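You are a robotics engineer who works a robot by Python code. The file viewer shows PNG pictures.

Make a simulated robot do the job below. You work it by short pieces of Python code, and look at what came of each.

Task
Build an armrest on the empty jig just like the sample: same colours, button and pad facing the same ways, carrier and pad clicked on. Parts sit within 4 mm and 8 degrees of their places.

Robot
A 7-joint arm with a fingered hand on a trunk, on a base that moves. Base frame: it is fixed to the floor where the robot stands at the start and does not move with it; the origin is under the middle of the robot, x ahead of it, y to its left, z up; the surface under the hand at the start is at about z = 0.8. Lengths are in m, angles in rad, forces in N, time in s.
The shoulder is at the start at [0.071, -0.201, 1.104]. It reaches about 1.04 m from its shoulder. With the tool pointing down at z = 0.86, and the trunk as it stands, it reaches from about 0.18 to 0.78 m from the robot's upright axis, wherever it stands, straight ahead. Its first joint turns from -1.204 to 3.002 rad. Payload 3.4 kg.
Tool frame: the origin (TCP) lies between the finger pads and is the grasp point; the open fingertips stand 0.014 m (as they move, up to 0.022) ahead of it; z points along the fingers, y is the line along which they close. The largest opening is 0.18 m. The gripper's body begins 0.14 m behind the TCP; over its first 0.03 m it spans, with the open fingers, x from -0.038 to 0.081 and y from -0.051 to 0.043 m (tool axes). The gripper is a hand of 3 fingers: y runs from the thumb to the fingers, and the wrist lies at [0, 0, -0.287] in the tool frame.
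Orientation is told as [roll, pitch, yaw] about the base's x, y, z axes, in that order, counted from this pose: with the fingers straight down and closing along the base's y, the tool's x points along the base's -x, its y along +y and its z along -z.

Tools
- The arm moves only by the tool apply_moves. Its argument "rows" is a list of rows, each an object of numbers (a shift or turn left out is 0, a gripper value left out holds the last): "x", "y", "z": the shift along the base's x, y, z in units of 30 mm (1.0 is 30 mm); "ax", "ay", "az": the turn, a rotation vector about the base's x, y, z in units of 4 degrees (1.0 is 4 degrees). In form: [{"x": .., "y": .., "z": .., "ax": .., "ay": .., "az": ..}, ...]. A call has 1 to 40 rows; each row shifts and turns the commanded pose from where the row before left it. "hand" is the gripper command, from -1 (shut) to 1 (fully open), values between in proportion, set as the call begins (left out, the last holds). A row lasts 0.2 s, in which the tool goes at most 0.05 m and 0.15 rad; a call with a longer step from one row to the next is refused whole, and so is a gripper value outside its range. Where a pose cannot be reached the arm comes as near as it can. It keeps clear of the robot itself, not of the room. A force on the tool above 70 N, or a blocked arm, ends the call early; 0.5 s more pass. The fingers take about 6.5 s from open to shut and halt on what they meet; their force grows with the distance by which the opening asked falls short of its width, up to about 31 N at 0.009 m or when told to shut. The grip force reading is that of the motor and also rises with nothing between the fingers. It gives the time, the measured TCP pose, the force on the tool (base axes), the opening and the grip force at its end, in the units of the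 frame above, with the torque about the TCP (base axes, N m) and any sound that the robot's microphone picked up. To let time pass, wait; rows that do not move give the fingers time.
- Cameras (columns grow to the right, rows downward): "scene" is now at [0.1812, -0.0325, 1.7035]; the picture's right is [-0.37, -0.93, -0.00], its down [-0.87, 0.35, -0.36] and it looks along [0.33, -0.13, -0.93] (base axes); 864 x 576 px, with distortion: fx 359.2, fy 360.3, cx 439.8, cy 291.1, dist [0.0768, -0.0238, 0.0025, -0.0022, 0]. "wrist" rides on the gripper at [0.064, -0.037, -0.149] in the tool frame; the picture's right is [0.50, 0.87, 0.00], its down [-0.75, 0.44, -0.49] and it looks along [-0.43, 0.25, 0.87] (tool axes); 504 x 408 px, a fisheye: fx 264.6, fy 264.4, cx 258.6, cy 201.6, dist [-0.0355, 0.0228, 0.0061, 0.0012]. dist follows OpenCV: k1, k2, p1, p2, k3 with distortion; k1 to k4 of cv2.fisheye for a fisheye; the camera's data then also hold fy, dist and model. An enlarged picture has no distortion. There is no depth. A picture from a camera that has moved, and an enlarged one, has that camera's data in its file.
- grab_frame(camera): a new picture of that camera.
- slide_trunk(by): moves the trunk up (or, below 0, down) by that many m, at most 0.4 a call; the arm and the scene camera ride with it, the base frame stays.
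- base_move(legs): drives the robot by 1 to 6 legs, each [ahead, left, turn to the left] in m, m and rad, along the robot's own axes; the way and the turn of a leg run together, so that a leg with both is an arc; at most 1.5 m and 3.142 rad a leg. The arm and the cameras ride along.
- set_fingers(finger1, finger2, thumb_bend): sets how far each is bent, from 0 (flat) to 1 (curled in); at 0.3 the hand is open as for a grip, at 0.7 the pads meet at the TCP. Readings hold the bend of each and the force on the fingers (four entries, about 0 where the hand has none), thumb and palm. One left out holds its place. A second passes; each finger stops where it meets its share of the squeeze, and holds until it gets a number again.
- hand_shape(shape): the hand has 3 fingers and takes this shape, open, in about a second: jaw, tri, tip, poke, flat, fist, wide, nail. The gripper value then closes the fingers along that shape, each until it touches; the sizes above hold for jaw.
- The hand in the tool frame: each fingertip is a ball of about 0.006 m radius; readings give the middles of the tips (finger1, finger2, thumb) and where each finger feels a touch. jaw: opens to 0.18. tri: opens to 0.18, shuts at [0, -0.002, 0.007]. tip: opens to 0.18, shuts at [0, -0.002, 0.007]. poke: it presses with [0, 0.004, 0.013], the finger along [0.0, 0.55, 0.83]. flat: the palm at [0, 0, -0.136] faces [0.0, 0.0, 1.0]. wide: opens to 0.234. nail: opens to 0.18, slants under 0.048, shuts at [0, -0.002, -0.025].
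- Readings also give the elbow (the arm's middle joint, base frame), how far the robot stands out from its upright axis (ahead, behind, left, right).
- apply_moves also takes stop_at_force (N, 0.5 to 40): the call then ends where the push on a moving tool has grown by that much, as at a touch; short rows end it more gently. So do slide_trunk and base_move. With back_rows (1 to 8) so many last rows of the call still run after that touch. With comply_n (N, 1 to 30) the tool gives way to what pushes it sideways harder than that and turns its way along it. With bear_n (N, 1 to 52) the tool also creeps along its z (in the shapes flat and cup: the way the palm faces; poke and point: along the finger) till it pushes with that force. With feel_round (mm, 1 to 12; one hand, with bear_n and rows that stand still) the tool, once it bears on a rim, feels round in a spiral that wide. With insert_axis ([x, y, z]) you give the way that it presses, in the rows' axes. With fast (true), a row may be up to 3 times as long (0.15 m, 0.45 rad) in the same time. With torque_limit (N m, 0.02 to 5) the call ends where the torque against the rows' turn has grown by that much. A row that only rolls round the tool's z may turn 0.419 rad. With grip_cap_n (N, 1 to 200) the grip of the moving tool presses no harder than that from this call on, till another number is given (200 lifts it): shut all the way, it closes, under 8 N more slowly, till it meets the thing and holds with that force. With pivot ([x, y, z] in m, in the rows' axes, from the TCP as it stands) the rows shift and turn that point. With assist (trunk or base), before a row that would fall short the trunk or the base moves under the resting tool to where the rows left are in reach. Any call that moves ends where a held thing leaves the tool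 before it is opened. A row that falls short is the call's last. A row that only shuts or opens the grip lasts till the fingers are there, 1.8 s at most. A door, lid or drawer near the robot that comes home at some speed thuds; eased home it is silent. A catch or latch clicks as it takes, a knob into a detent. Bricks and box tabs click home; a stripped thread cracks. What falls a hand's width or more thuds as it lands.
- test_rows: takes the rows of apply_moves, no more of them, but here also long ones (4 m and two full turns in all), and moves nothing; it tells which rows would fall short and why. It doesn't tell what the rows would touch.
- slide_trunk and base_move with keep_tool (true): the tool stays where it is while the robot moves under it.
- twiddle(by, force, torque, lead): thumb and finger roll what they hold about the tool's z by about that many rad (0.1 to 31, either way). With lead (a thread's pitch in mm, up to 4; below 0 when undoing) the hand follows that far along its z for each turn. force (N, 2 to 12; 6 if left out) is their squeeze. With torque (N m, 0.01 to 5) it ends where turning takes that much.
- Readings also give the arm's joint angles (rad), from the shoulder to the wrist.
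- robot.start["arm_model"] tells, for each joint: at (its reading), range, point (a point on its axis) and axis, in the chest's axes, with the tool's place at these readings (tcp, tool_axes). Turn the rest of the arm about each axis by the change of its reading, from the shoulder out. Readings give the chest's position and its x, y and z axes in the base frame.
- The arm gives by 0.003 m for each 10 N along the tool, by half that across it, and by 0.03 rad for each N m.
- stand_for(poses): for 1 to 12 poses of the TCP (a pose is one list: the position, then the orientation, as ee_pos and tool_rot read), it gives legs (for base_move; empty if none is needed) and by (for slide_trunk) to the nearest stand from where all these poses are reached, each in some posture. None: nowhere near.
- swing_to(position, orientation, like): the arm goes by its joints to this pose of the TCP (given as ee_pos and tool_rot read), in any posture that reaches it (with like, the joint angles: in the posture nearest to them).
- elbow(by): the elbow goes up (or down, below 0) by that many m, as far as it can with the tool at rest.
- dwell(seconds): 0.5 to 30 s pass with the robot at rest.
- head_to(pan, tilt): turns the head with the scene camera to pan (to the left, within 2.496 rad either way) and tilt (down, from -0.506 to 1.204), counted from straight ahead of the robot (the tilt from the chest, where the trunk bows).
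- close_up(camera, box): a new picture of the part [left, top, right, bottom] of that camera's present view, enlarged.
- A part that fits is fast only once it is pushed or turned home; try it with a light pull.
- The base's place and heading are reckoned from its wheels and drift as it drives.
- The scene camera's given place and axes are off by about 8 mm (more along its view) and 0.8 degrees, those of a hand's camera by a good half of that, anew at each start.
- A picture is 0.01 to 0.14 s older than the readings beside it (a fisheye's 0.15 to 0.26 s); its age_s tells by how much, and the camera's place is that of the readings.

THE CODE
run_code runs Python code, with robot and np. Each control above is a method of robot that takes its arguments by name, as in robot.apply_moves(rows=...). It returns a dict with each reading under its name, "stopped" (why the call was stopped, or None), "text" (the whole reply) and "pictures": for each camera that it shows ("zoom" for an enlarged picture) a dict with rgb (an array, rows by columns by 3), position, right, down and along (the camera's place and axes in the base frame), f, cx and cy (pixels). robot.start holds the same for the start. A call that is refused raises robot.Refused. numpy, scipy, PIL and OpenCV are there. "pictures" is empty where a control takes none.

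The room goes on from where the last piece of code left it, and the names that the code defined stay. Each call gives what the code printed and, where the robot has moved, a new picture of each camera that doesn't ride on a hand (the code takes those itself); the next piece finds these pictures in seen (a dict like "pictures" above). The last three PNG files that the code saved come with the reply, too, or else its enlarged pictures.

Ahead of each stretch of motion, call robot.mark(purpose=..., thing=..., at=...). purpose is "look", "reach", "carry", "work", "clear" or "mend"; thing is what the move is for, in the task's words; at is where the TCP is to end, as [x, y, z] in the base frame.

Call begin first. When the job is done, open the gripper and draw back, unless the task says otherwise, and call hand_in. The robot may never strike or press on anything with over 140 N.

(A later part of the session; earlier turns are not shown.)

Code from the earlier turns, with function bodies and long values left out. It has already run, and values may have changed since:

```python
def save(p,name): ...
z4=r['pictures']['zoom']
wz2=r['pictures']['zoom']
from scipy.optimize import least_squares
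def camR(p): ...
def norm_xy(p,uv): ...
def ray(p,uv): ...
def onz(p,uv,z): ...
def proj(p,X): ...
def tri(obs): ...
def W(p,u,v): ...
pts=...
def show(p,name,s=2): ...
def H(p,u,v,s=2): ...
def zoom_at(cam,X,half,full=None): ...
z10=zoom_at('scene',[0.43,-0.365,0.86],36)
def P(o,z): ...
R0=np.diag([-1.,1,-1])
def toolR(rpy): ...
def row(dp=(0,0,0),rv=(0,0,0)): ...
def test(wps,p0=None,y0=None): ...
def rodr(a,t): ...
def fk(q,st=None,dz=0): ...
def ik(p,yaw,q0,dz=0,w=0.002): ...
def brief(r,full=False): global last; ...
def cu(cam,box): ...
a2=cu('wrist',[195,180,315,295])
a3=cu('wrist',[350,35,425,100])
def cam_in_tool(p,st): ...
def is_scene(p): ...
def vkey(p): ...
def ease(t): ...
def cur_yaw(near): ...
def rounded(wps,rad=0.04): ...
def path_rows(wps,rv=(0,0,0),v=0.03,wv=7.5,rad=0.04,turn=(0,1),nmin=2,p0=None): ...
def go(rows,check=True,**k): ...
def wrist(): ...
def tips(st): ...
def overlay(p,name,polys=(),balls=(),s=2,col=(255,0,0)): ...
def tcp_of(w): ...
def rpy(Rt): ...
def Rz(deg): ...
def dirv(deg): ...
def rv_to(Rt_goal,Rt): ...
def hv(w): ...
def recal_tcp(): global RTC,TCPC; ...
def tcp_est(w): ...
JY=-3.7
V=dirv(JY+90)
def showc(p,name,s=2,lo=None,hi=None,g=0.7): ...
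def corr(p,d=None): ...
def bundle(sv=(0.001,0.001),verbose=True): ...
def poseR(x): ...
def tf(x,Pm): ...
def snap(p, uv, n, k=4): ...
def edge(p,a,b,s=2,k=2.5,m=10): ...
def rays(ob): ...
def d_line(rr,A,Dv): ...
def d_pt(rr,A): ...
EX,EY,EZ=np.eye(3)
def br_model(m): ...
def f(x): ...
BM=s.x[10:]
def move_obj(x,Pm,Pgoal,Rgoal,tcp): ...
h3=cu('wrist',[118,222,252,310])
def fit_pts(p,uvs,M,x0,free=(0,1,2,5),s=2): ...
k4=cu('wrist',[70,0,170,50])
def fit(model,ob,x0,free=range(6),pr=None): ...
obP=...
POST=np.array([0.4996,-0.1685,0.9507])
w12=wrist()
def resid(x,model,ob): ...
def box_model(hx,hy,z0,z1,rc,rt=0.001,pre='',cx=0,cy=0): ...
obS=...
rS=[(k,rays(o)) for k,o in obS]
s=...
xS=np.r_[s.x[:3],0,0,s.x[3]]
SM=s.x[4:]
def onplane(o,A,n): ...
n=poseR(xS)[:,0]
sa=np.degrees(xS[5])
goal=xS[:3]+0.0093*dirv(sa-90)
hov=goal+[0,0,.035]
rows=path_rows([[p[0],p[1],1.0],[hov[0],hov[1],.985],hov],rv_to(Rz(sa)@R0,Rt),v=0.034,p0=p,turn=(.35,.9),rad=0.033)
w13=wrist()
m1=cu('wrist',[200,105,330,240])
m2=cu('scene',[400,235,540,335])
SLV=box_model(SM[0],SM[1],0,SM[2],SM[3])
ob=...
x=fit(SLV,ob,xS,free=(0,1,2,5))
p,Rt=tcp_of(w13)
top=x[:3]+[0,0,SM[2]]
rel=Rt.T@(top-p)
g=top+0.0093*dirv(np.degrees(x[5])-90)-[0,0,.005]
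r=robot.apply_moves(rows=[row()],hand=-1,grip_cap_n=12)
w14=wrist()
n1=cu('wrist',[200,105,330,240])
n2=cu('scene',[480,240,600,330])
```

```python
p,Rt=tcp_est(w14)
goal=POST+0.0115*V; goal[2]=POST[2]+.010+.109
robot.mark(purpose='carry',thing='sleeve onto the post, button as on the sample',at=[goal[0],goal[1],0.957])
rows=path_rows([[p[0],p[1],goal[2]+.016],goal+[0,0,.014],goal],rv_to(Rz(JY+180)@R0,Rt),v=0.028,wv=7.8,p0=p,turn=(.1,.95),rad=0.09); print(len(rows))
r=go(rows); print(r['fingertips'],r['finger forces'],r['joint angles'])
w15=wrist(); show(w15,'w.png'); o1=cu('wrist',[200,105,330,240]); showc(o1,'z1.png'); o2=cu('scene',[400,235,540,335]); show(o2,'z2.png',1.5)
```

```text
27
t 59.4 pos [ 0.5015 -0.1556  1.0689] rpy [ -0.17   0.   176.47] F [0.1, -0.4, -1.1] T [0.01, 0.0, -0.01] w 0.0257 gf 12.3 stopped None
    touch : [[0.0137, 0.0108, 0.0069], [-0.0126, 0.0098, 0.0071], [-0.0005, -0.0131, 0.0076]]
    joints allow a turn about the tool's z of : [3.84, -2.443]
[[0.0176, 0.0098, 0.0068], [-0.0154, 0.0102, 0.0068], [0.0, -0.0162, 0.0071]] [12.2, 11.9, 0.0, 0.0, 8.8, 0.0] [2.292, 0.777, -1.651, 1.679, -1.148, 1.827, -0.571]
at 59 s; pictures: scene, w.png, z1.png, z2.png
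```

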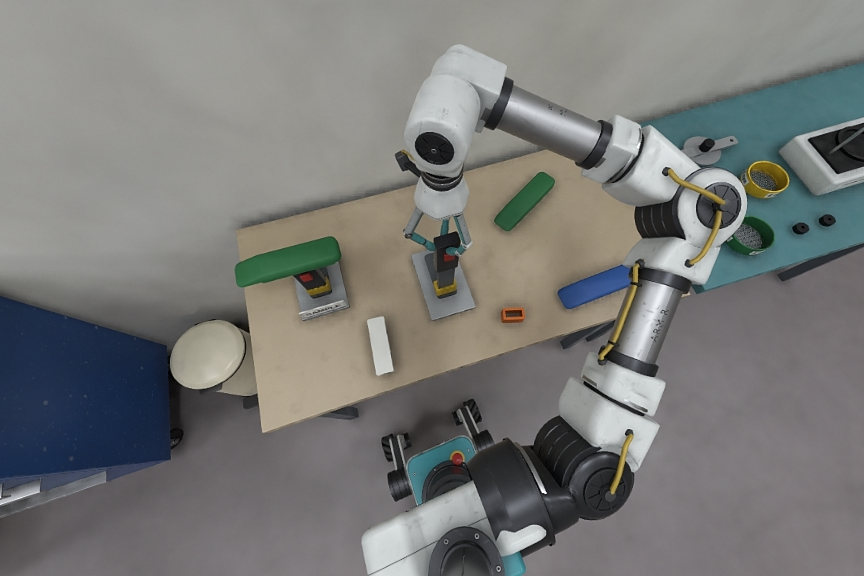

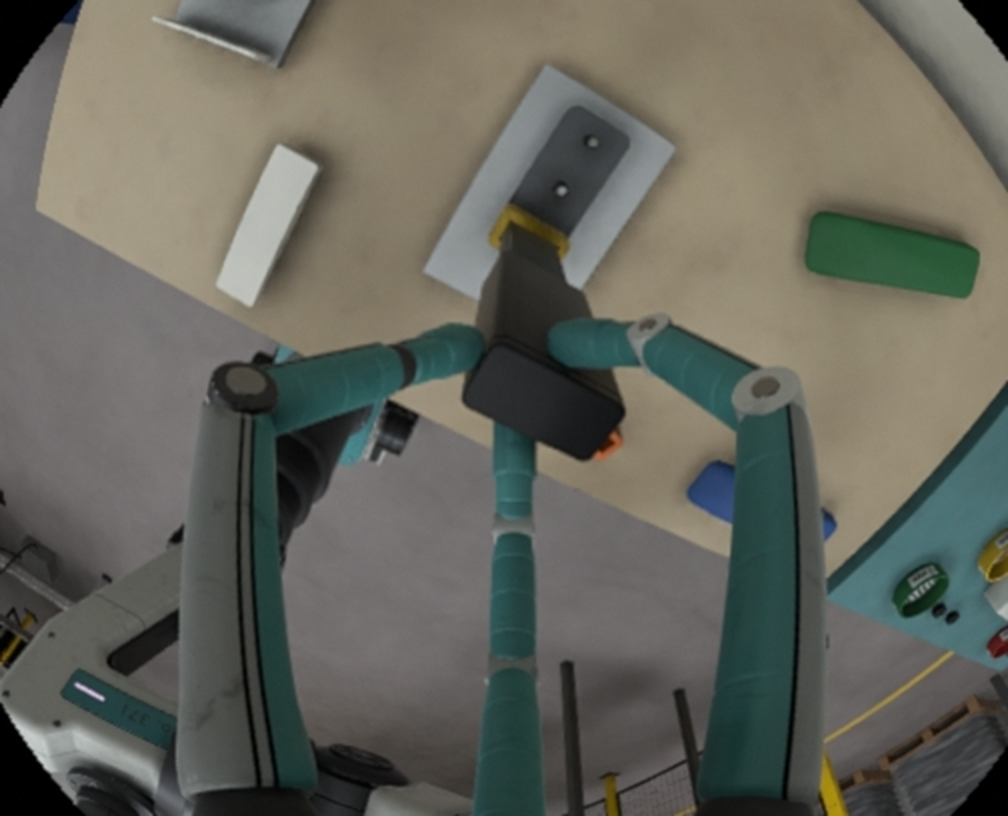

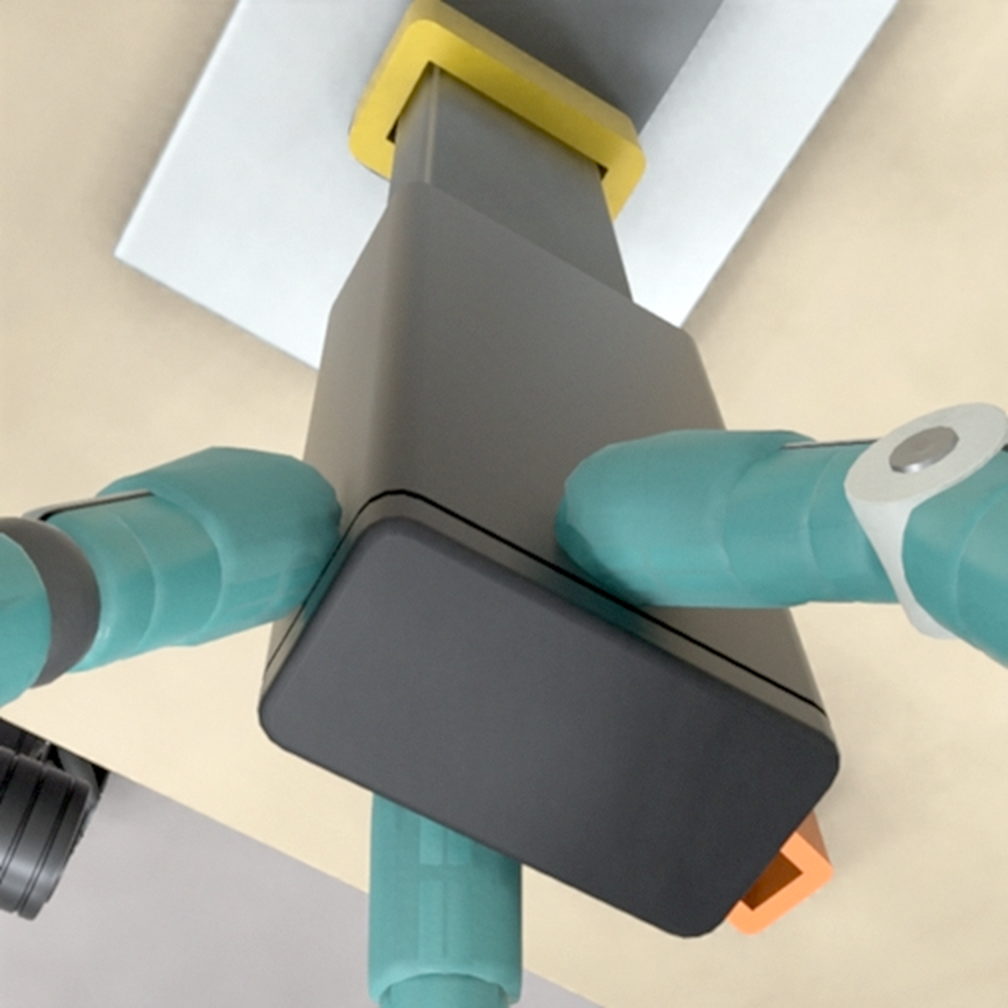

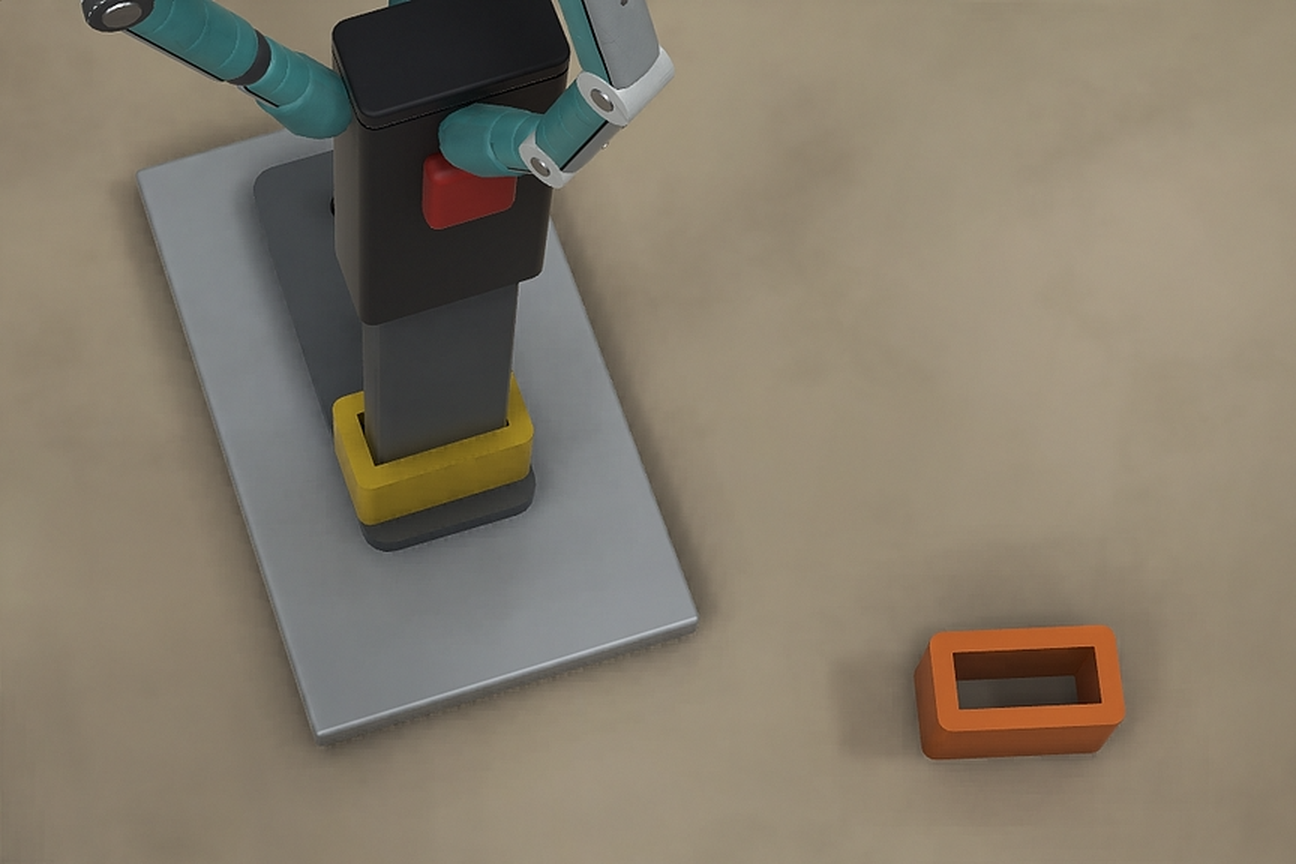

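```python
o3=cu('wrist',[205,28,342,170]); show(o3,'z1.png'); o4=cu('wrist',[100,65,170,160]); show(o4,'z2.png'); o5=cu('wrist',[395,95,497,160]); show(o5,'z3.png')
```

```text
at 59 s; pictures: z1.png, z2.png, z3.png
```

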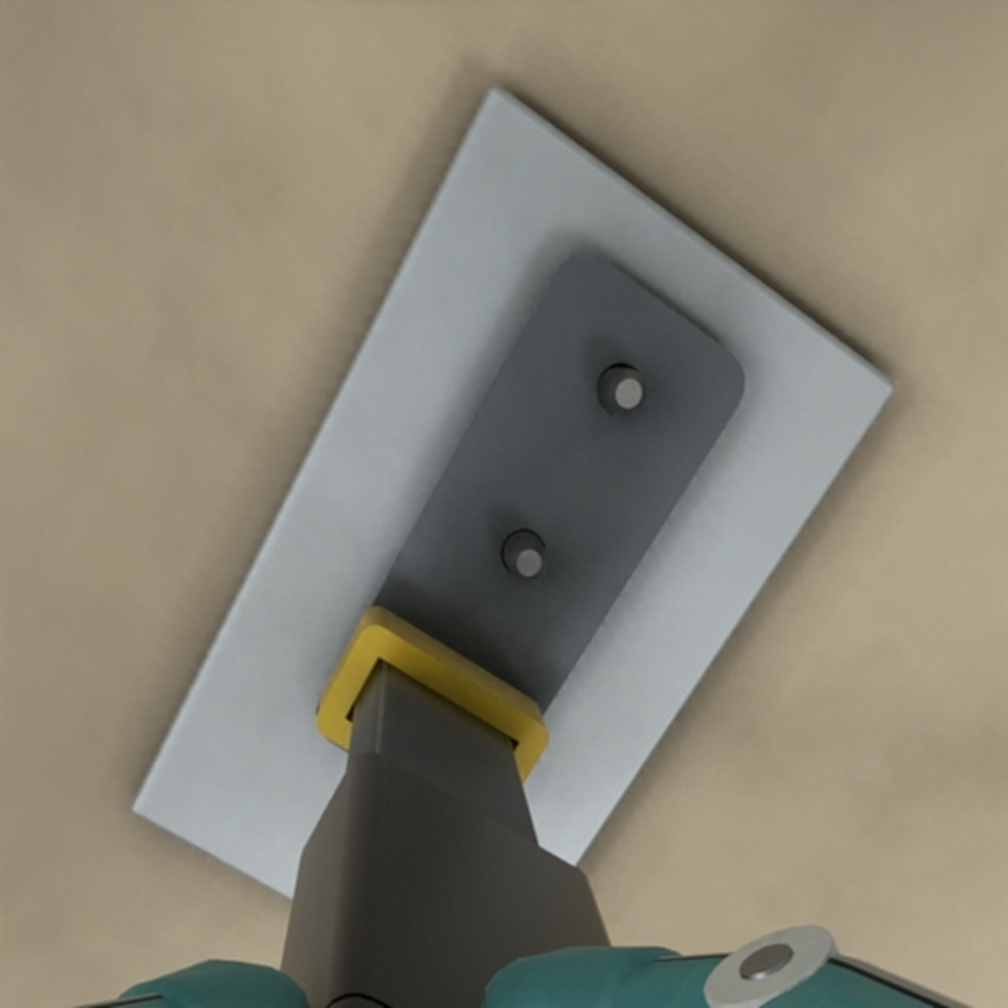

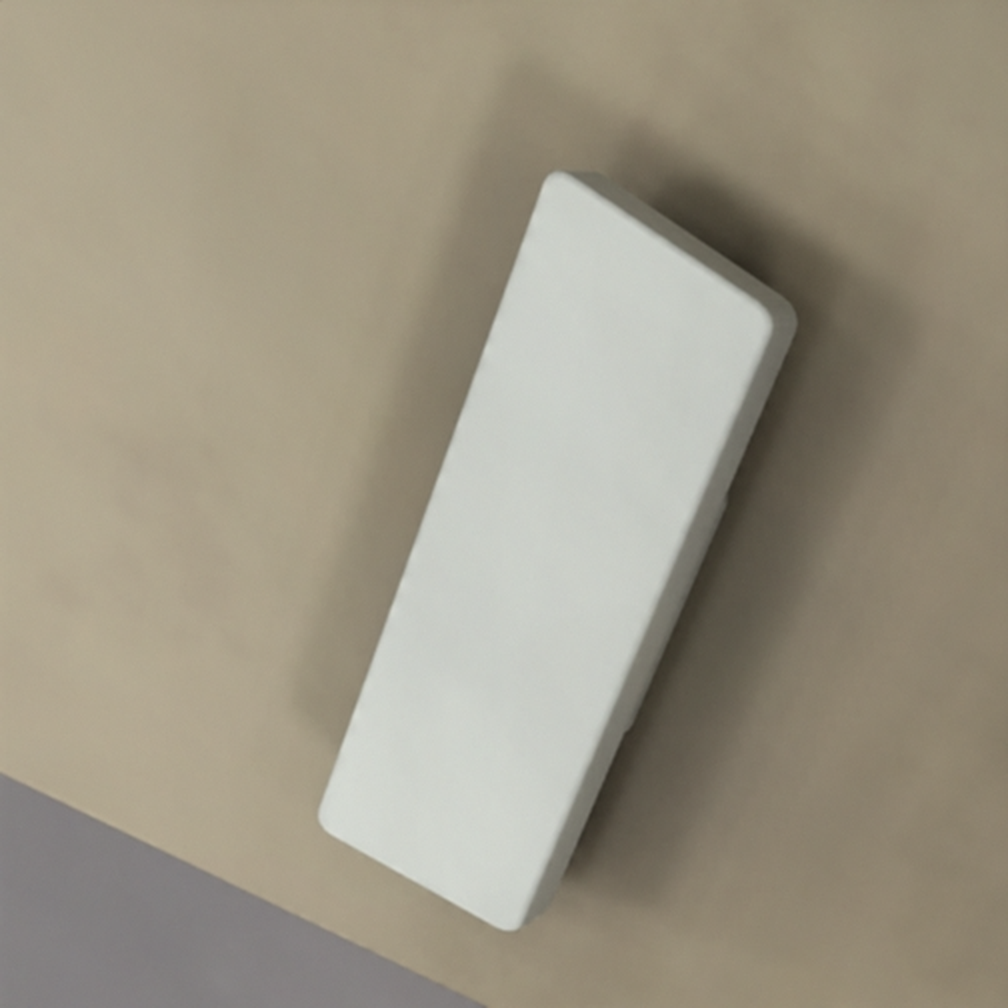

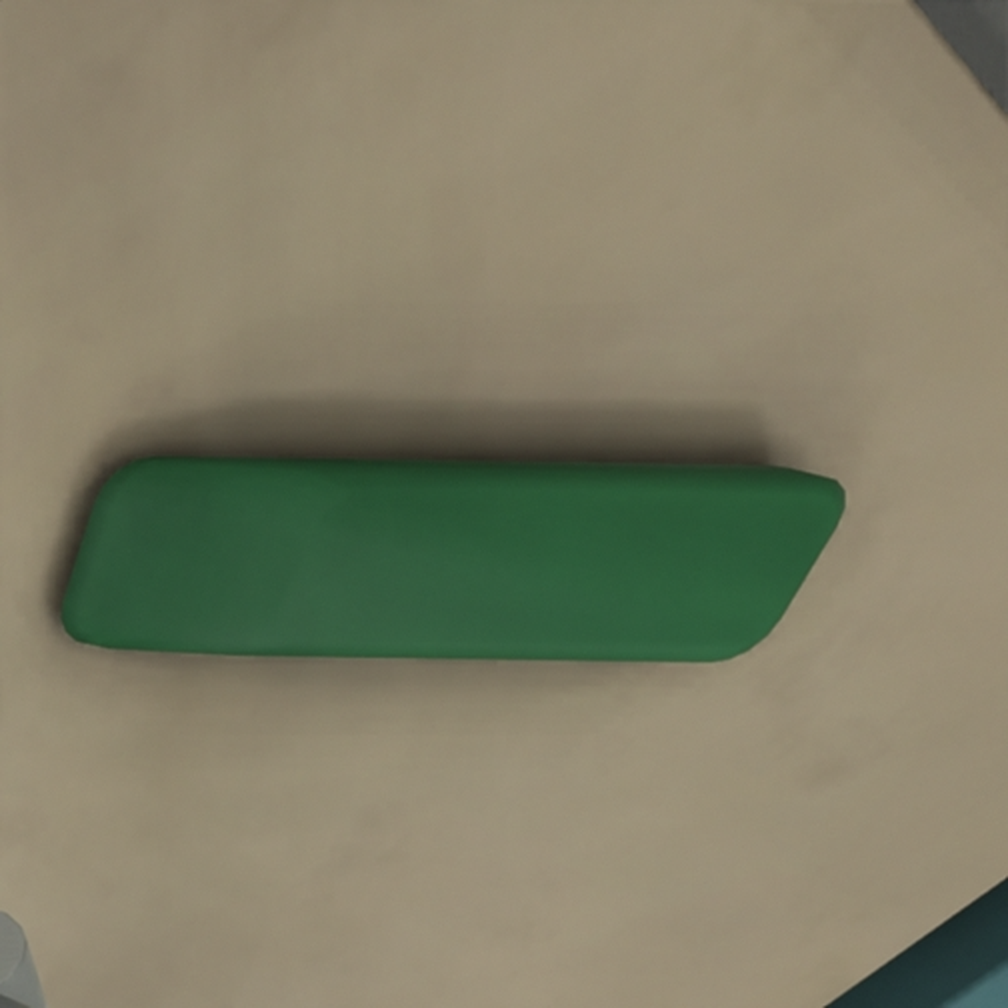

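```python
for n,uv in dict(jFL=(495,88),jFR=(893,387),jNL=(131,809),pinF=(628.5,392.5),pinN=(528.5,563)).items(): pts[n].append(H(o3,*uv))
pts['o3'].append(H(o1,752,909)); pts['o2'].append(H(o1,803,869))
pts['cFL'].append(H(o4,551,166)); pts['cFR'].append(H(o4,777,314)); pts['cNR'].append(H(o4,518,937))
for n,uv in dict(o1=(952.5,652.5),o2=(1095,646),o3=(1101,703.5),o4=(958.5,709.5),jFL=(136,174),jNR=(697.5,618),jNL=(315,736)).items(): pts[n].append(H(o2,*uv,1.5))
for n,uv in dict(o1=(945,648.5),o2=(1086,642),o3=(1092,698.5),o4=(950.5,705),jFL=(131,171.5),jFR=(488,68),jNR=(691,614),jNL=(309,733),pinF=(343,184)).items(): pts[n].append(H(m2,*uv,1.5))
pts['ys1']=[H(o1,430,60),H(o2,356,413.5,1.5),H(m2,349.5,410.5,1.5)]; pts['ys2']=[H(o1,386,139),H(o2,374,466,1.5),H(m2,367,463,1.5)]
G=bundle(verbose=False); print(G['pinN'],G['pinF'],G['ys1'],G['ys2'])
ZJ=G['pinN'][2]-.022
PM=dict(br_model(BM)); PM.update(box_model(.008,.02,.008,.135,.002,pre='p'))
obP2=obP+[('L',edge(o3,(555,275),(385,580))),('R',edge(o3,(738,410),(555,695))),('tF',edge(m2,(372,266),(480,237),1.5,0)),('tB',edge(m2,(385,304),(488,275),1.5,0)),('Bb',edge(m2,(395,545),(510,511),1.5)),('L',edge(m2,(251,205),(320,410),1.5)),('R',edge(m2,(415,155),(442,235),1.5)),('E',edge(m2,(275,161),(375,133),1.5)),
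('pv+-',edge(o1,(603,185),(632,295))),('pv-+',edge(o1,(396,135),(388,200))),('pv++',edge(o2,(363,335),(365,405),1.5)),('pv--',edge(o2,(519,290),(508,420),1.5)),('pv++',edge(m2,(354,290),(358,400),1.5)),('pv--',edge(m2,(509,285),(500,410),1.5))]
xP=fit(PM,obP2,[.499,-.169,ZJ,0,0,np.radians(-3.7)],free=(0,1,5))
ob=[('tx+',edge(o1,(295,755),(660,929))),('ty+',edge(o1,(830,785),(722,922))),('bx-',edge(o1,(640,304),(678,326))),('v+-',edge(o1,(329,320),(306,450))),('v+-',edge(o1,(272,630),(262,690))),('v-+',edge(o1,(694,345),(724,420))),('v-+',edge(o1,(792,612),(824,700))),('by-',edge(o1,(382,218),(338,295))),
('bx+',edge(o2,(385,322),(530,279),1.5)),('v++',edge(o2,(553,195),(544,262),1.5)),('v--',edge(o2,(333,140),(335,245),1.5)),('by-',edge(o2,(339,265),(357,312),1.5)),('tx-',edge(o2,(348,19),(400,4),1.5)),('ty+',edge(o2,(555,5),(568,48),1.5))]
x=fit(SLV,ob,[.5,-.168,.96,0,0,np.radians(176)])
print(tcp_of(w15)[0],rpy(tcp_of(w15)[1]))
```

```text
cost 75.37708870120557 w [ 1.7984 -3.2556 -5.1485 -8.2121 -1.3387 -3.7356] s [ 4.6727  0.8825 12.175  -0.9992 -6.4901 -8.5228]
[ 0.5448 -0.172   0.832 ] [ 0.5881 -0.1748  0.832 ] [ 0.5107 -0.1475  0.8493] [ 0.4934 -0.1463  0.8493]
fit [ 0.5001 -0.168   0.81  ] [ 0.    0.   -3.89] res [-0.7 -0.1  0.8  0.8 -0.  -0.1  0.3  0.3  0.   0.  -0.4 -0.5  0.   0.1  0.1  0.3 -0.3 -0.1 -0.2  0.1 -0.2 -0.1 -0.5 -0.5  0.2  0.2 -0.1 -0.1 -0.3 -0.3  0.3
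  0.4  0.1  0.1  0.2  0.2 -0.   0.2  0.2  0.1  0.   0.2]
fit [ 0.5003 -0.1678  0.9626] [ -0.7    0.49 177.55] res [ 0.3 -0.3 -0.4 -0.3  0.  -0.  -0.2 -0.3 -0.4 -0.5 -0.3 -0.4 -0.4 -0.4 -0.  -0.1 -0.2 -0.5 -0.1 -0.2 -0.1 -0.  -0.1  0.   0.2  0.3  0.1  0.1]
[ 0.5015 -0.1566  1.073 ] [  0.0077  -0.0298 176.5658]
at 59 s; pictures: none, as the robot has not moved
```

```python
POST=np.array([0.5001,-0.1682,ZJ+.141]); JY=-3.85; U=dirv(JY); V=dirv(JY+90)
dp,rv=move_obj(x,[0,0,0],POST+[0,0,.004],Rz(JY+180),tcp_of(w15)[0]); print(dp,rv)
rows=[row(dp*.5,rv*.5)]*2+[row([0,0,-.004])]*3+[row([0,0,-.005])]*18+[row([0,0,-.003])]+[row([0,0,-.002])]*3
r=go(rows,stop_at_force=6); print(r['fingertips'],r['finger forces'])
w16=wrist(); show(w16,'w.png'); p1=cu('wrist',[200,105,330,240]); showc(p1,'z1.png'); p2=cu('scene',[400,235,540,335]); show(p2,'z2.png',1.5)
```

```text
[ 0.0011  0.0009 -0.0077] [-0.6723  0.5257 -1.4031]
t 65.4 pos [ 0.5022 -0.1565  0.9575] rpy [  0.52  -0.34 174.98] F [-1.2, -0.4, 1.6] T [-0.02, -0.03, 0.01] w 0.0264 gf 11.7 stopped stopped in row 27: the force on the tool changed by as much as was asked; the commanded pose now lies on the row's line, as far along as the tool got
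    touch : [[0.013, 0.0113, 0.0076], [-0.0132, 0.0108, 0.0056], [-0.0006, -0.0128, 0.0057]]
    joints allow a turn about the tool's z of : [3.665, -2.443]
    stopped in row 27 : the force on the tool changed by as much as was asked; the commanded pose now lies on the row's line, as far along as the tool got
[[0.0166, 0.011, 0.0068], [-0.0156, 0.0117, 0.006], [-0.0005, -0.0173, 0.0056]] [12.5, 12.9, 0.1, 0.1, 7.6, 0.1]
at 65 s; pictures: scene, w.png, z1.png, z2.png
```

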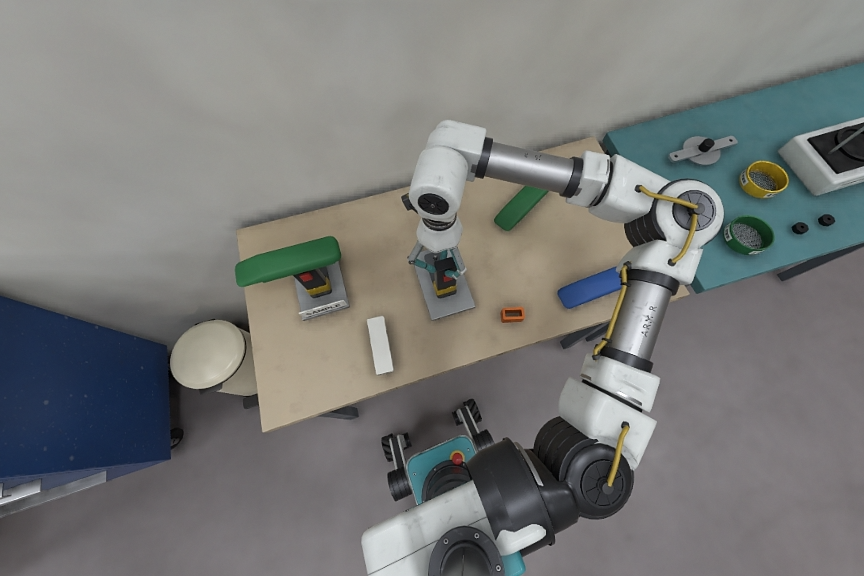

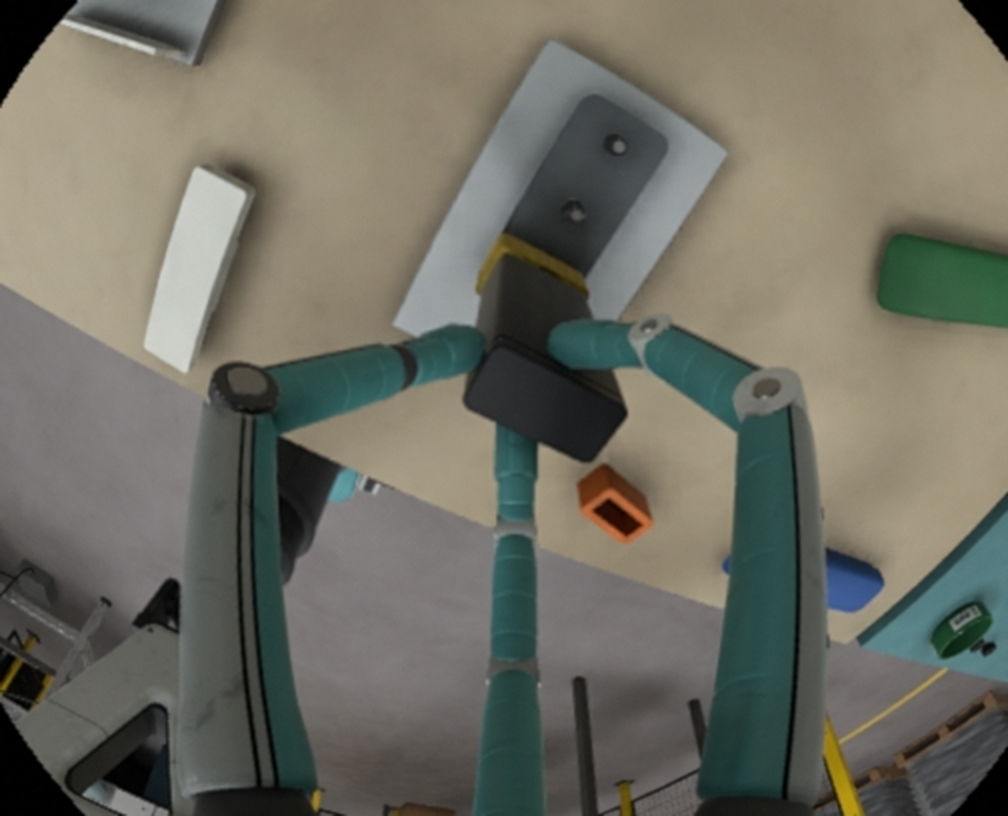

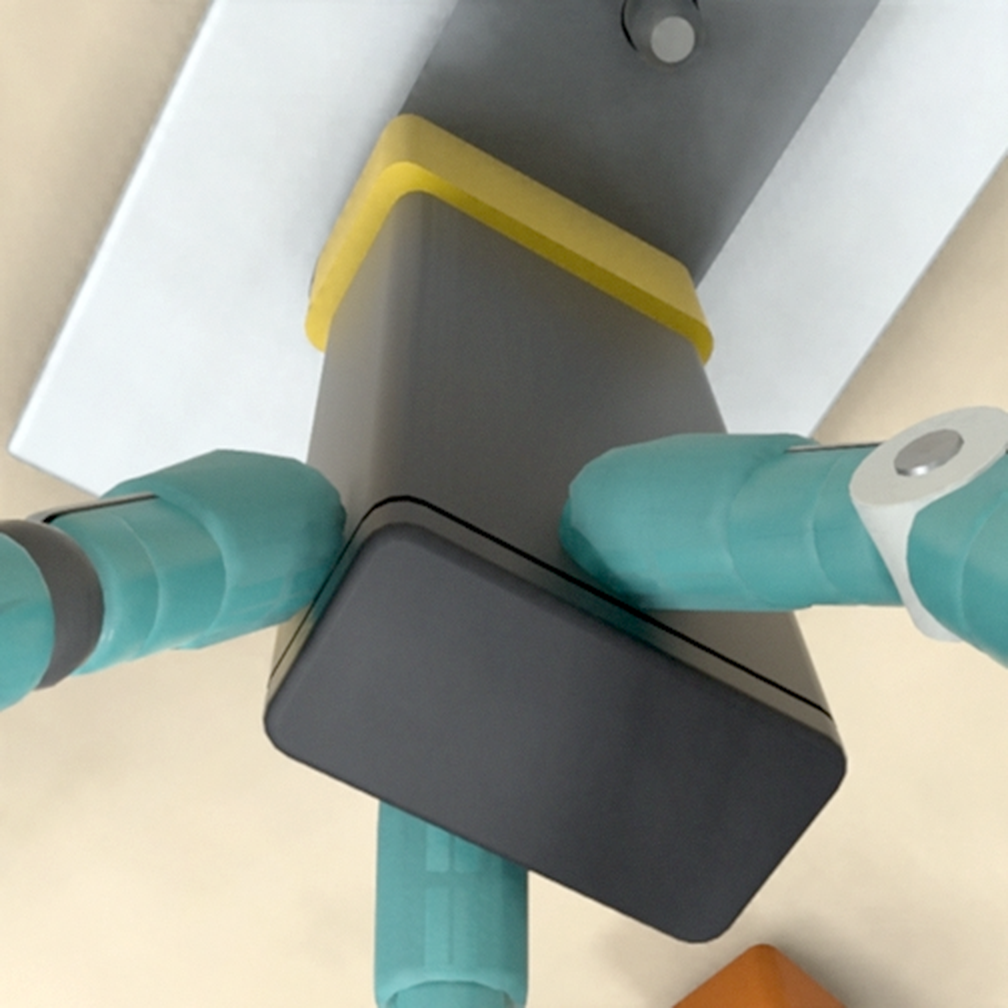

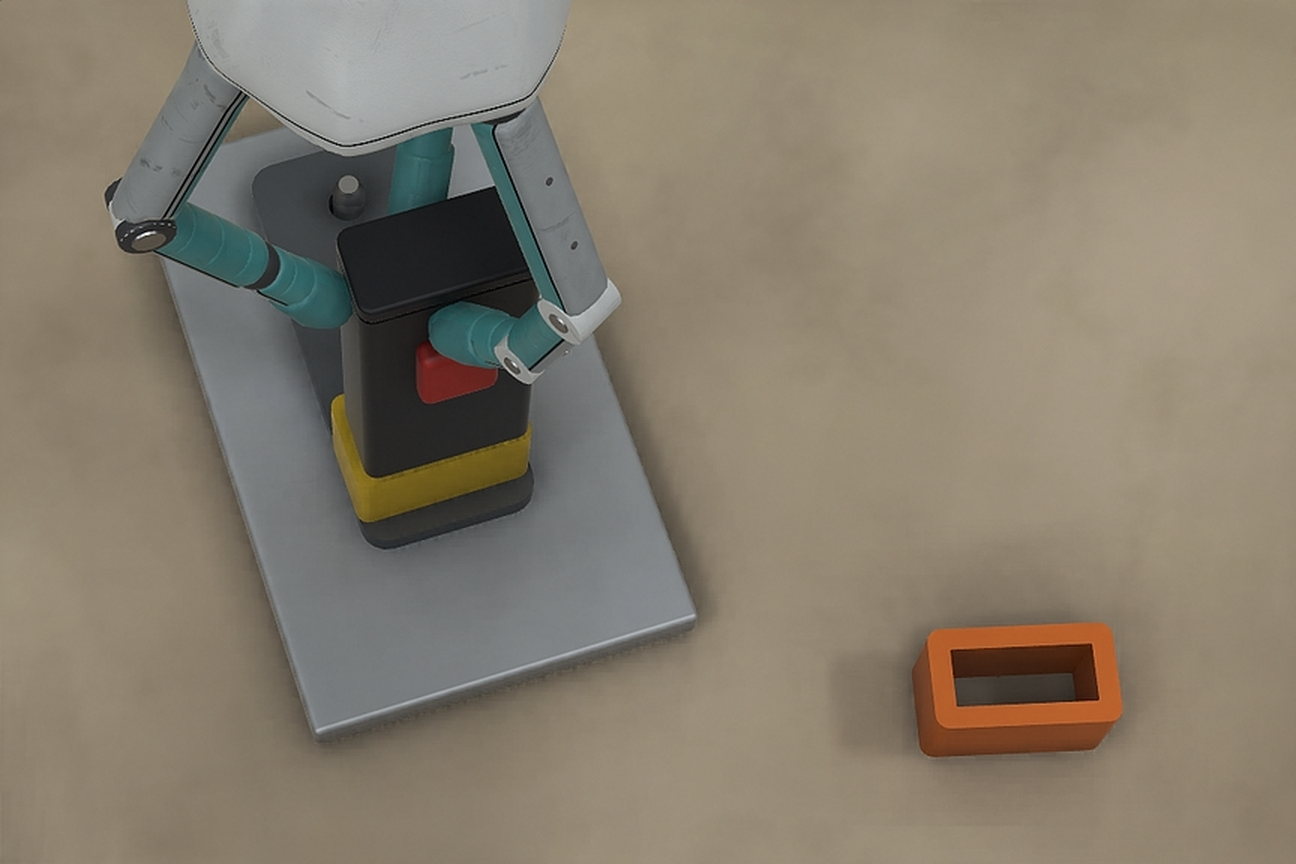

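```python
def car_model(m):
    hx,hy,z0,z1,rc,sx,sy,scx=m
    M=box_model(hx,hy,z0,z1,rc); M.update(box_model(sx,sy,0,z0,.003,pre='s',cx=scx)); return M
obK=[('ty+',edge(z4,(337,170),(387,462),1)),('tx+',edge(z4,(348,144),(420,128),1)),('by-',edge(z4,(441,155),(497,445),1)),('bx-',edge(z4,(410,483),(485,464),1)),
('ty+',edge(a2,(90,668),(440,864))),('tx-',edge(a2,(652,841),(600,887))),('by-',edge(a2,(195,514),(310,578))),('by-',edge(a2,(530,708),(645,774))),('bx+',edge(a2,(155,519),(85,602))),('sby-',edge(a2,(340,569),(508,668))),('v--',edge(a2,(660,792),(662,822))),('sv--',edge(a2,(520,683),(521,700))),
('ty+',edge(h3,(125,456),(850,718))),('tx-',edge(h3,(965,614),(895,710))),('by-',edge(h3,(235,227),(435,305))),('by-',edge(h3,(790,448),(955,514))),('sby-',edge(h3,(490,285),(755,393))),('sv--',edge(h3,(780,412),(776,436))),('bx+',edge(h3,(186,230),(160,264))),
('ty+',edge(o4,(537,200),(325,800))),('tx-',edge(o4,(340,841),(495,927))),('bx+',edge(o4,(615,183),(780,295))),('by-',edge(o4,(790,348),(730,488))),('by-',edge(o4,(620,745),(560,888))),('sby-',edge(o4,(724,512),(634,722)))]
rK=[(k,rays(o)) for k,o in obK]
s=least_squares(lambda x:resid(np.r_[x[:2],ZJ-.0102,0,0,x[2]],car_model(np.r_[x[3:7],.003,x[7:9],0]),rK),[.418,.037,-.15,.07,.021,.012,.025,.031,.019],loss='soft_l1',f_scale=.0003,x_scale=1e-3)
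print(s.x,np.degrees(s.x[2]),np.round(s.fun*1000,1)); xK=np.r_[s.x[:2],ZJ-.0102,0,0,s.x[2]]; KM=np.r_[s.x[3:7],.003,s.x[7:9],0]; CAR=car_model(KM)
def wire(x,hx,hy,z0,z1,cx=0):
    c=[(cx+hx,hy),(cx+hx,-hy),(cx-hx,-hy),(cx-hx,hy),(cx+hx,hy)]
    return [tf(x,[(a,b,z) for a,b in c]) for z in (z0,z1)]+[tf(x,[(a,b,z0),(a,b,z1)]) for a,b in c[:4]]
def car_wire(x): return wire(x,*KM[:4])+wire(x,KM[5],KM[6],0,KM[2])
overlay(h3,'z1.png',car_wire(xK))
```

```text
[ 0.4197  0.0361 -0.1378  0.0701  0.0208  0.0115  0.0248  0.0296  0.0188] -7.893268811437583 [-0.   0.1 -0.   0.1 -0.1 -0.3  0.   0.   0.1  0.1 -0.  -0.  -0.  -0.1 -0.1 -0.   0.1  0.1 -0.1 -0.1  0.2  0.2  0.2  0.1  0.1  0.1  0.1  0.1 -0.1 -0.1 -0.1
 -0.  -0.3 -0.3 -0.1 -0.1 -0.2 -1.9 -0.2 -0.1 -0.4 -0.4  0.3  0.3  0.1  0.1  0.1  0.1  0.4  0.5]
at 65 s; pictures: z1.png
```

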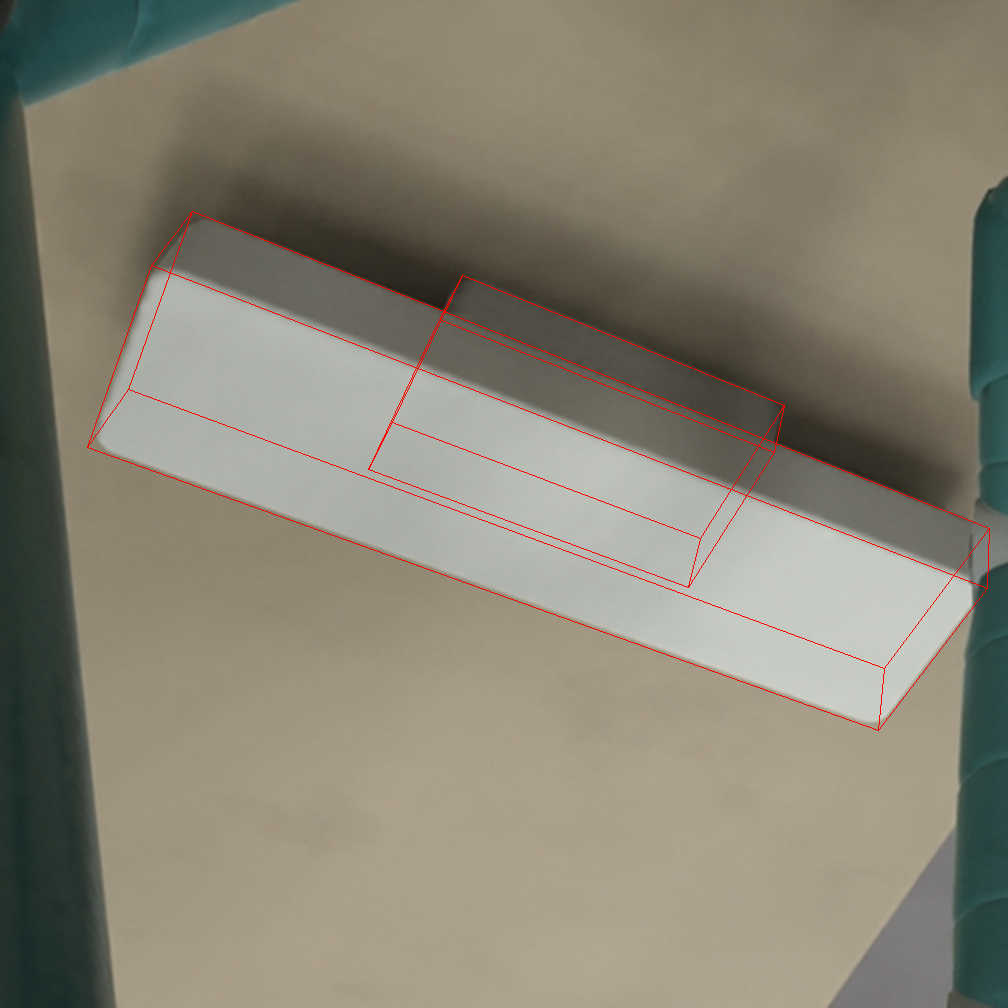

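```python
p,Rt=tcp_est(w16)
robot.mark(purpose='clear',thing='sleeve',at=[p[0],p[1],1.0])
r=robot.apply_moves(rows=[row()],hand=hv(0.05)); brief(r)
assert r['gripper_width']>0.044
ka=np.degrees(xK[5])
goal=xK[:3]-0.0085*dirv(ka+90)+[0,0,.026]
print('carrier plate centre in tool',(Rz(ka+180)@R0).T@(xK[:3]+[0,0,.018]-goal))
robot.mark(purpose='reach',thing='white carrier',at=goal.tolist())
hov=goal+[0,0,.036]
rows=path_rows([[p[0],p[1],1.012],[hov[0]+.01,hov[1]-.025,.975],hov],rv_to(Rz(ka+180)@R0,Rt),v=0.034,p0=p,turn=(.2,.9),rad=0.05); print(len(rows))
r=go(rows,hand=hv(0.098)); print(r['fingertips'],r['elbow'])
w17=wrist(); show(w17,'w.png'); q1=cu('wrist',[160,70,330,270]); show(q1,'z1.png'); q2=cu('scene',[400,235,540,335]); show(q2,'z2.png',1.5)
```

```text
t 66.7 pos [ 0.5038 -0.1548  0.9568] rpy [  0.69  -0.29 175.04] F [1.3, 0.0, -0.5] T [0.0, 0.02, -0.02] w 0.0505 gf 0.1 stopped None
    mean force : [-0.36, -0.15, 1.03]
    joints allow a turn about the tool's z of : [3.665, -2.443]
carrier plate centre in tool [ 0.     -0.0085  0.008 ]
13
t 69.9 pos [0.4186 0.028  0.8611] rpy [  0.11  -0.06 172.17] F [-0.1, -1.0, -0.4] T [-0.02, -0.02, 0.03] w 0.0984 gf 0.2 stopped None
    joints allow a turn about the tool's z of : [3.491, -2.967]
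[[0.0488, 0.0268, 0.0079], [-0.0485, 0.0284, 0.0078], [0.0003, -0.0556, 0.0068]] [0.4229, -0.3213, 1.2102]
at 70 s; pictures: scene, w.png, z1.png, z2.png
```

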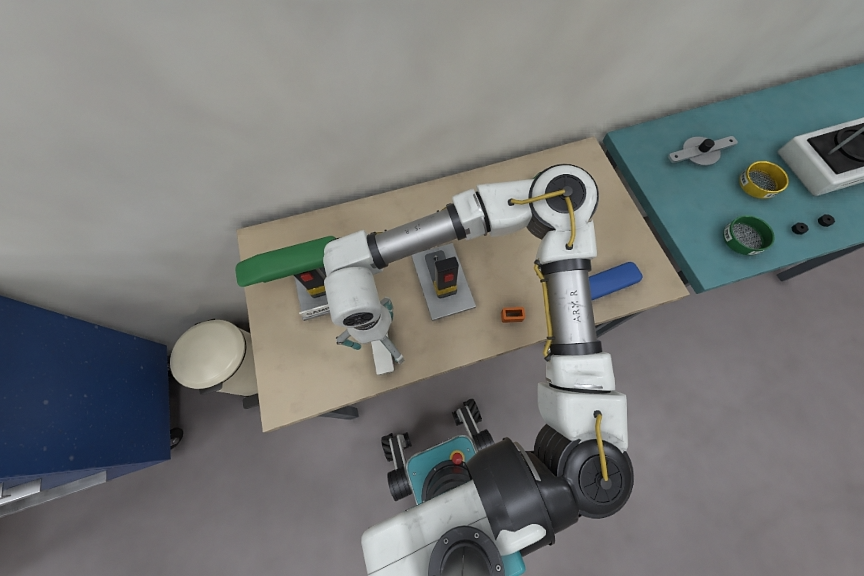

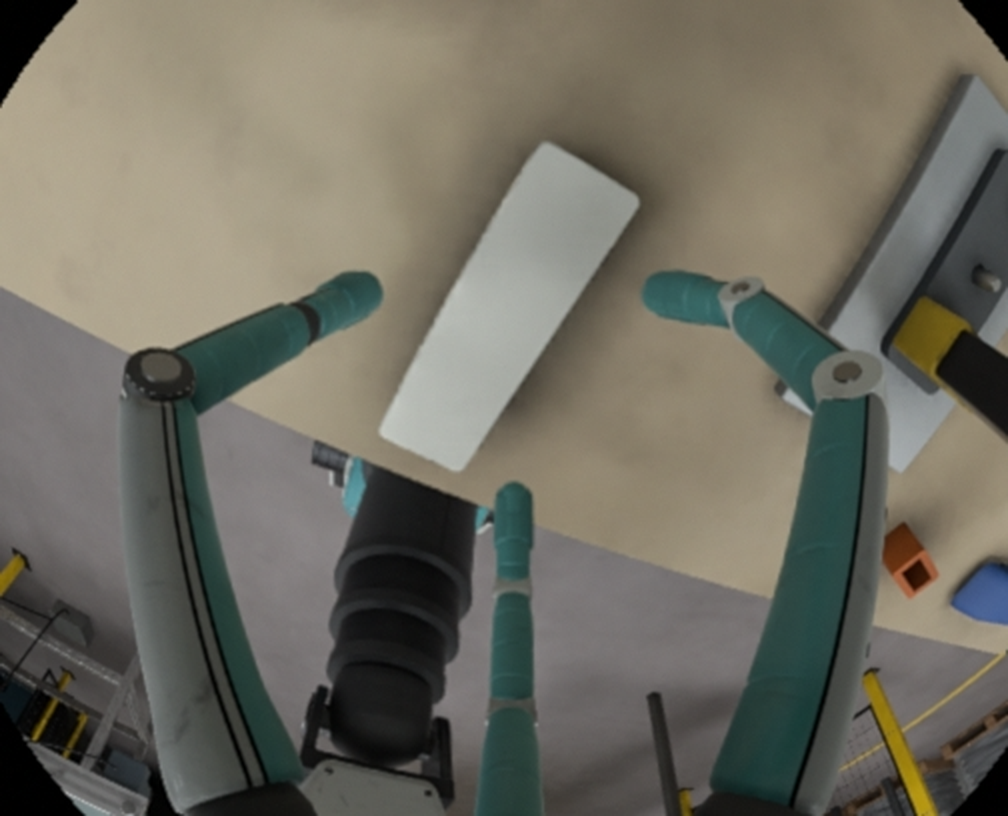

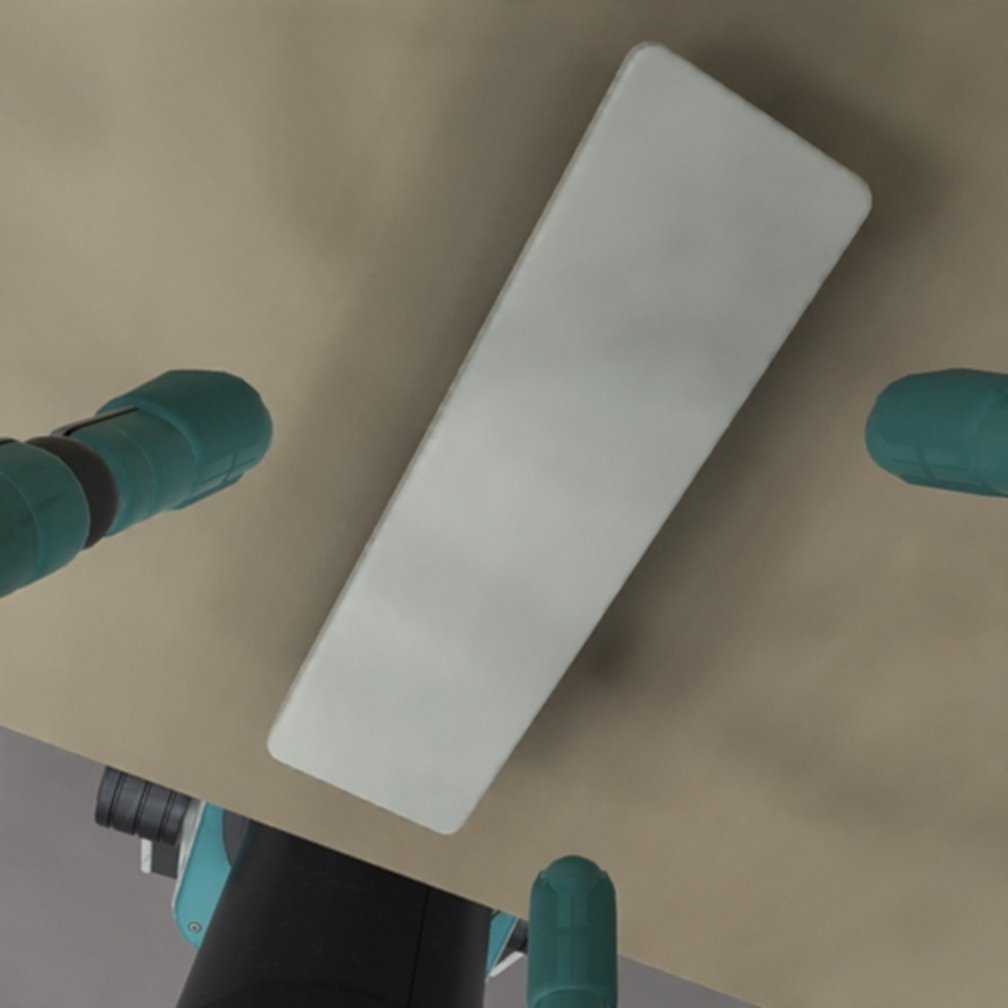

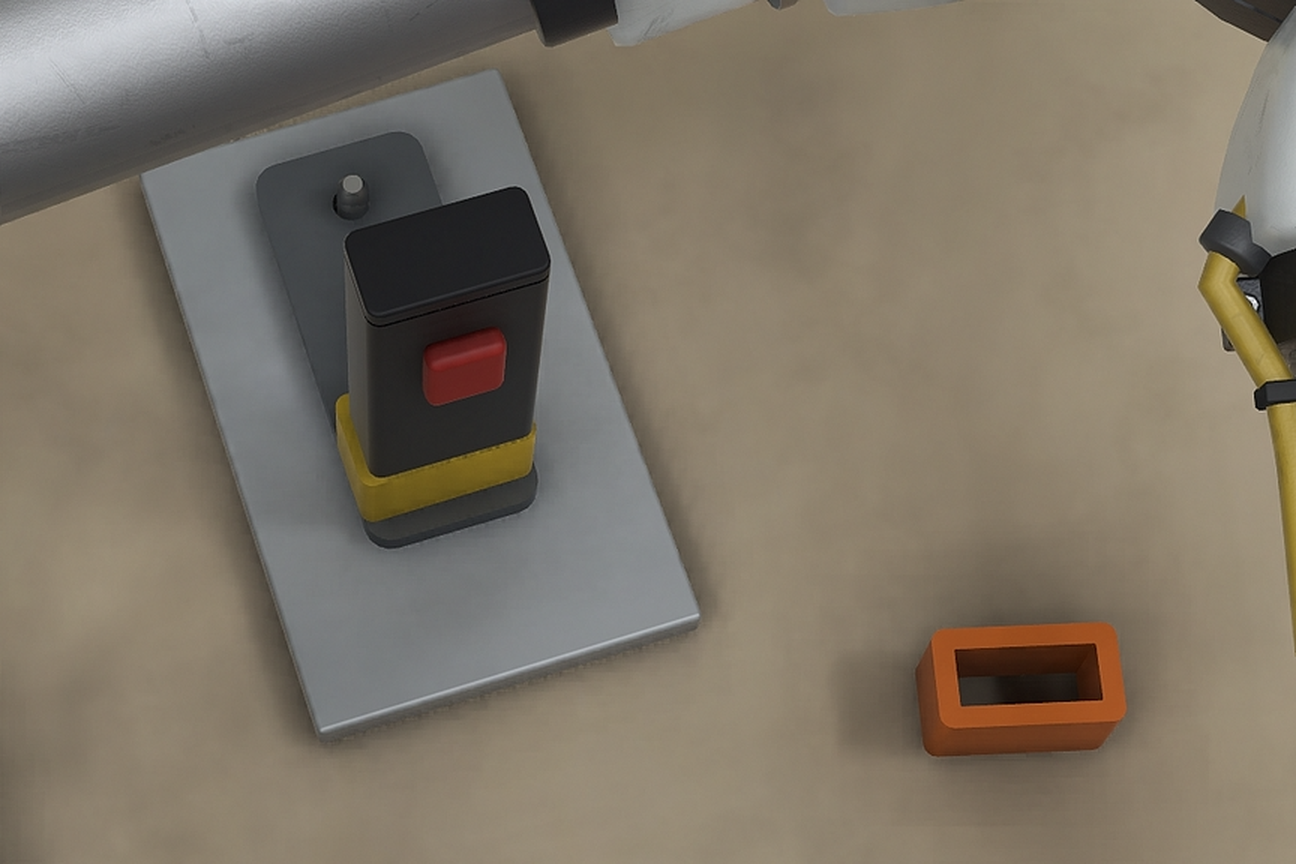

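```python
ob=[('ty-',edge(q1,(862,225),(468,820))),('tx-',edge(q1,(285,763),(435,829))),('by+',edge(q1,(622,65),(275,725))),('tx+',edge(q1,(670,51),(858,176)))]
x=fit(CAR,ob,xK,free=(0,1,2,5))
p,Rt=tcp_of(w17); c=x[:3]+[0,0,.018]; rel=Rt.T@(c-p); print('plate centre in tool',rel,p,rpy(Rt))
assert abs(rel[0])<.004 and abs(rel[1]+.0085)<.004 and abs(rel[2]-.044)<.004
ka=np.degrees(x[5]); g=x[:3]-0.0085*dirv(ka+90)+[0,0,.0262]
r=go(path_rows([g],rv_to(Rz(ka+180)@R0,Rt),v=0.011,p0=p),hand=hv(0.086),grip_cap_n=24)
assert np.linalg.norm(r['wrist_force'])<3
r=robot.set_fingers(finger1=0.605,finger2=0.605,thumb_bend=0.64); brief(r); print(r['fingertips'],r['finger forces'],r['bend'])
w18=wrist(); show(w18,'w.png'); r1=cu('wrist',[155,65,345,290]); show(r1,'z1.png')
```

```text
fit [0.4201 0.0354 0.8001] [ 0.   0.  -7.9] res [-0.2 -0.1  0.   0.1  0.1  0.1  0.1 -0. ]
plate centre in tool [-0.     -0.0082  0.0433] [0.4191 0.0275 0.8615] [  0.2606  -0.021  172.1952]
t 71.1 pos [0.4193 0.0287 0.8259] rpy [  0.    -0.17 171.66] F [1.1, 0.5, -0.4] T [-0.01, 0.04, 0.04] w 0.0854 gf 0.1 stopped None
    joints allow a turn about the tool's z of : [3.316, -2.967]
t 72.3 pos [0.4184 0.0275 0.8265] rpy [ -0.11  -0.17 171.66] F [0.3, -1.0, 3.3] T [0.09, -0.03, 0.02] w 0.0407 gf 13.1 stopped None
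    mean force : [0.1, -0.08, 1.14]
    touch : [[0.0249, 0.0108, 0.0083], [-0.0259, 0.0098, 0.0078], [-0.0009, -0.0305, 0.0102]]
[[0.0252, 0.0157, 0.0085], [-0.0257, 0.0141, 0.0072], [-0.0003, -0.0353, 0.0102]] [7.0, 7.1, 0.1, 0.1, 12.7, 0.0] [0.6, 0.6, 0.6]
at 72 s; pictures: scene, w.png, z1.png
```

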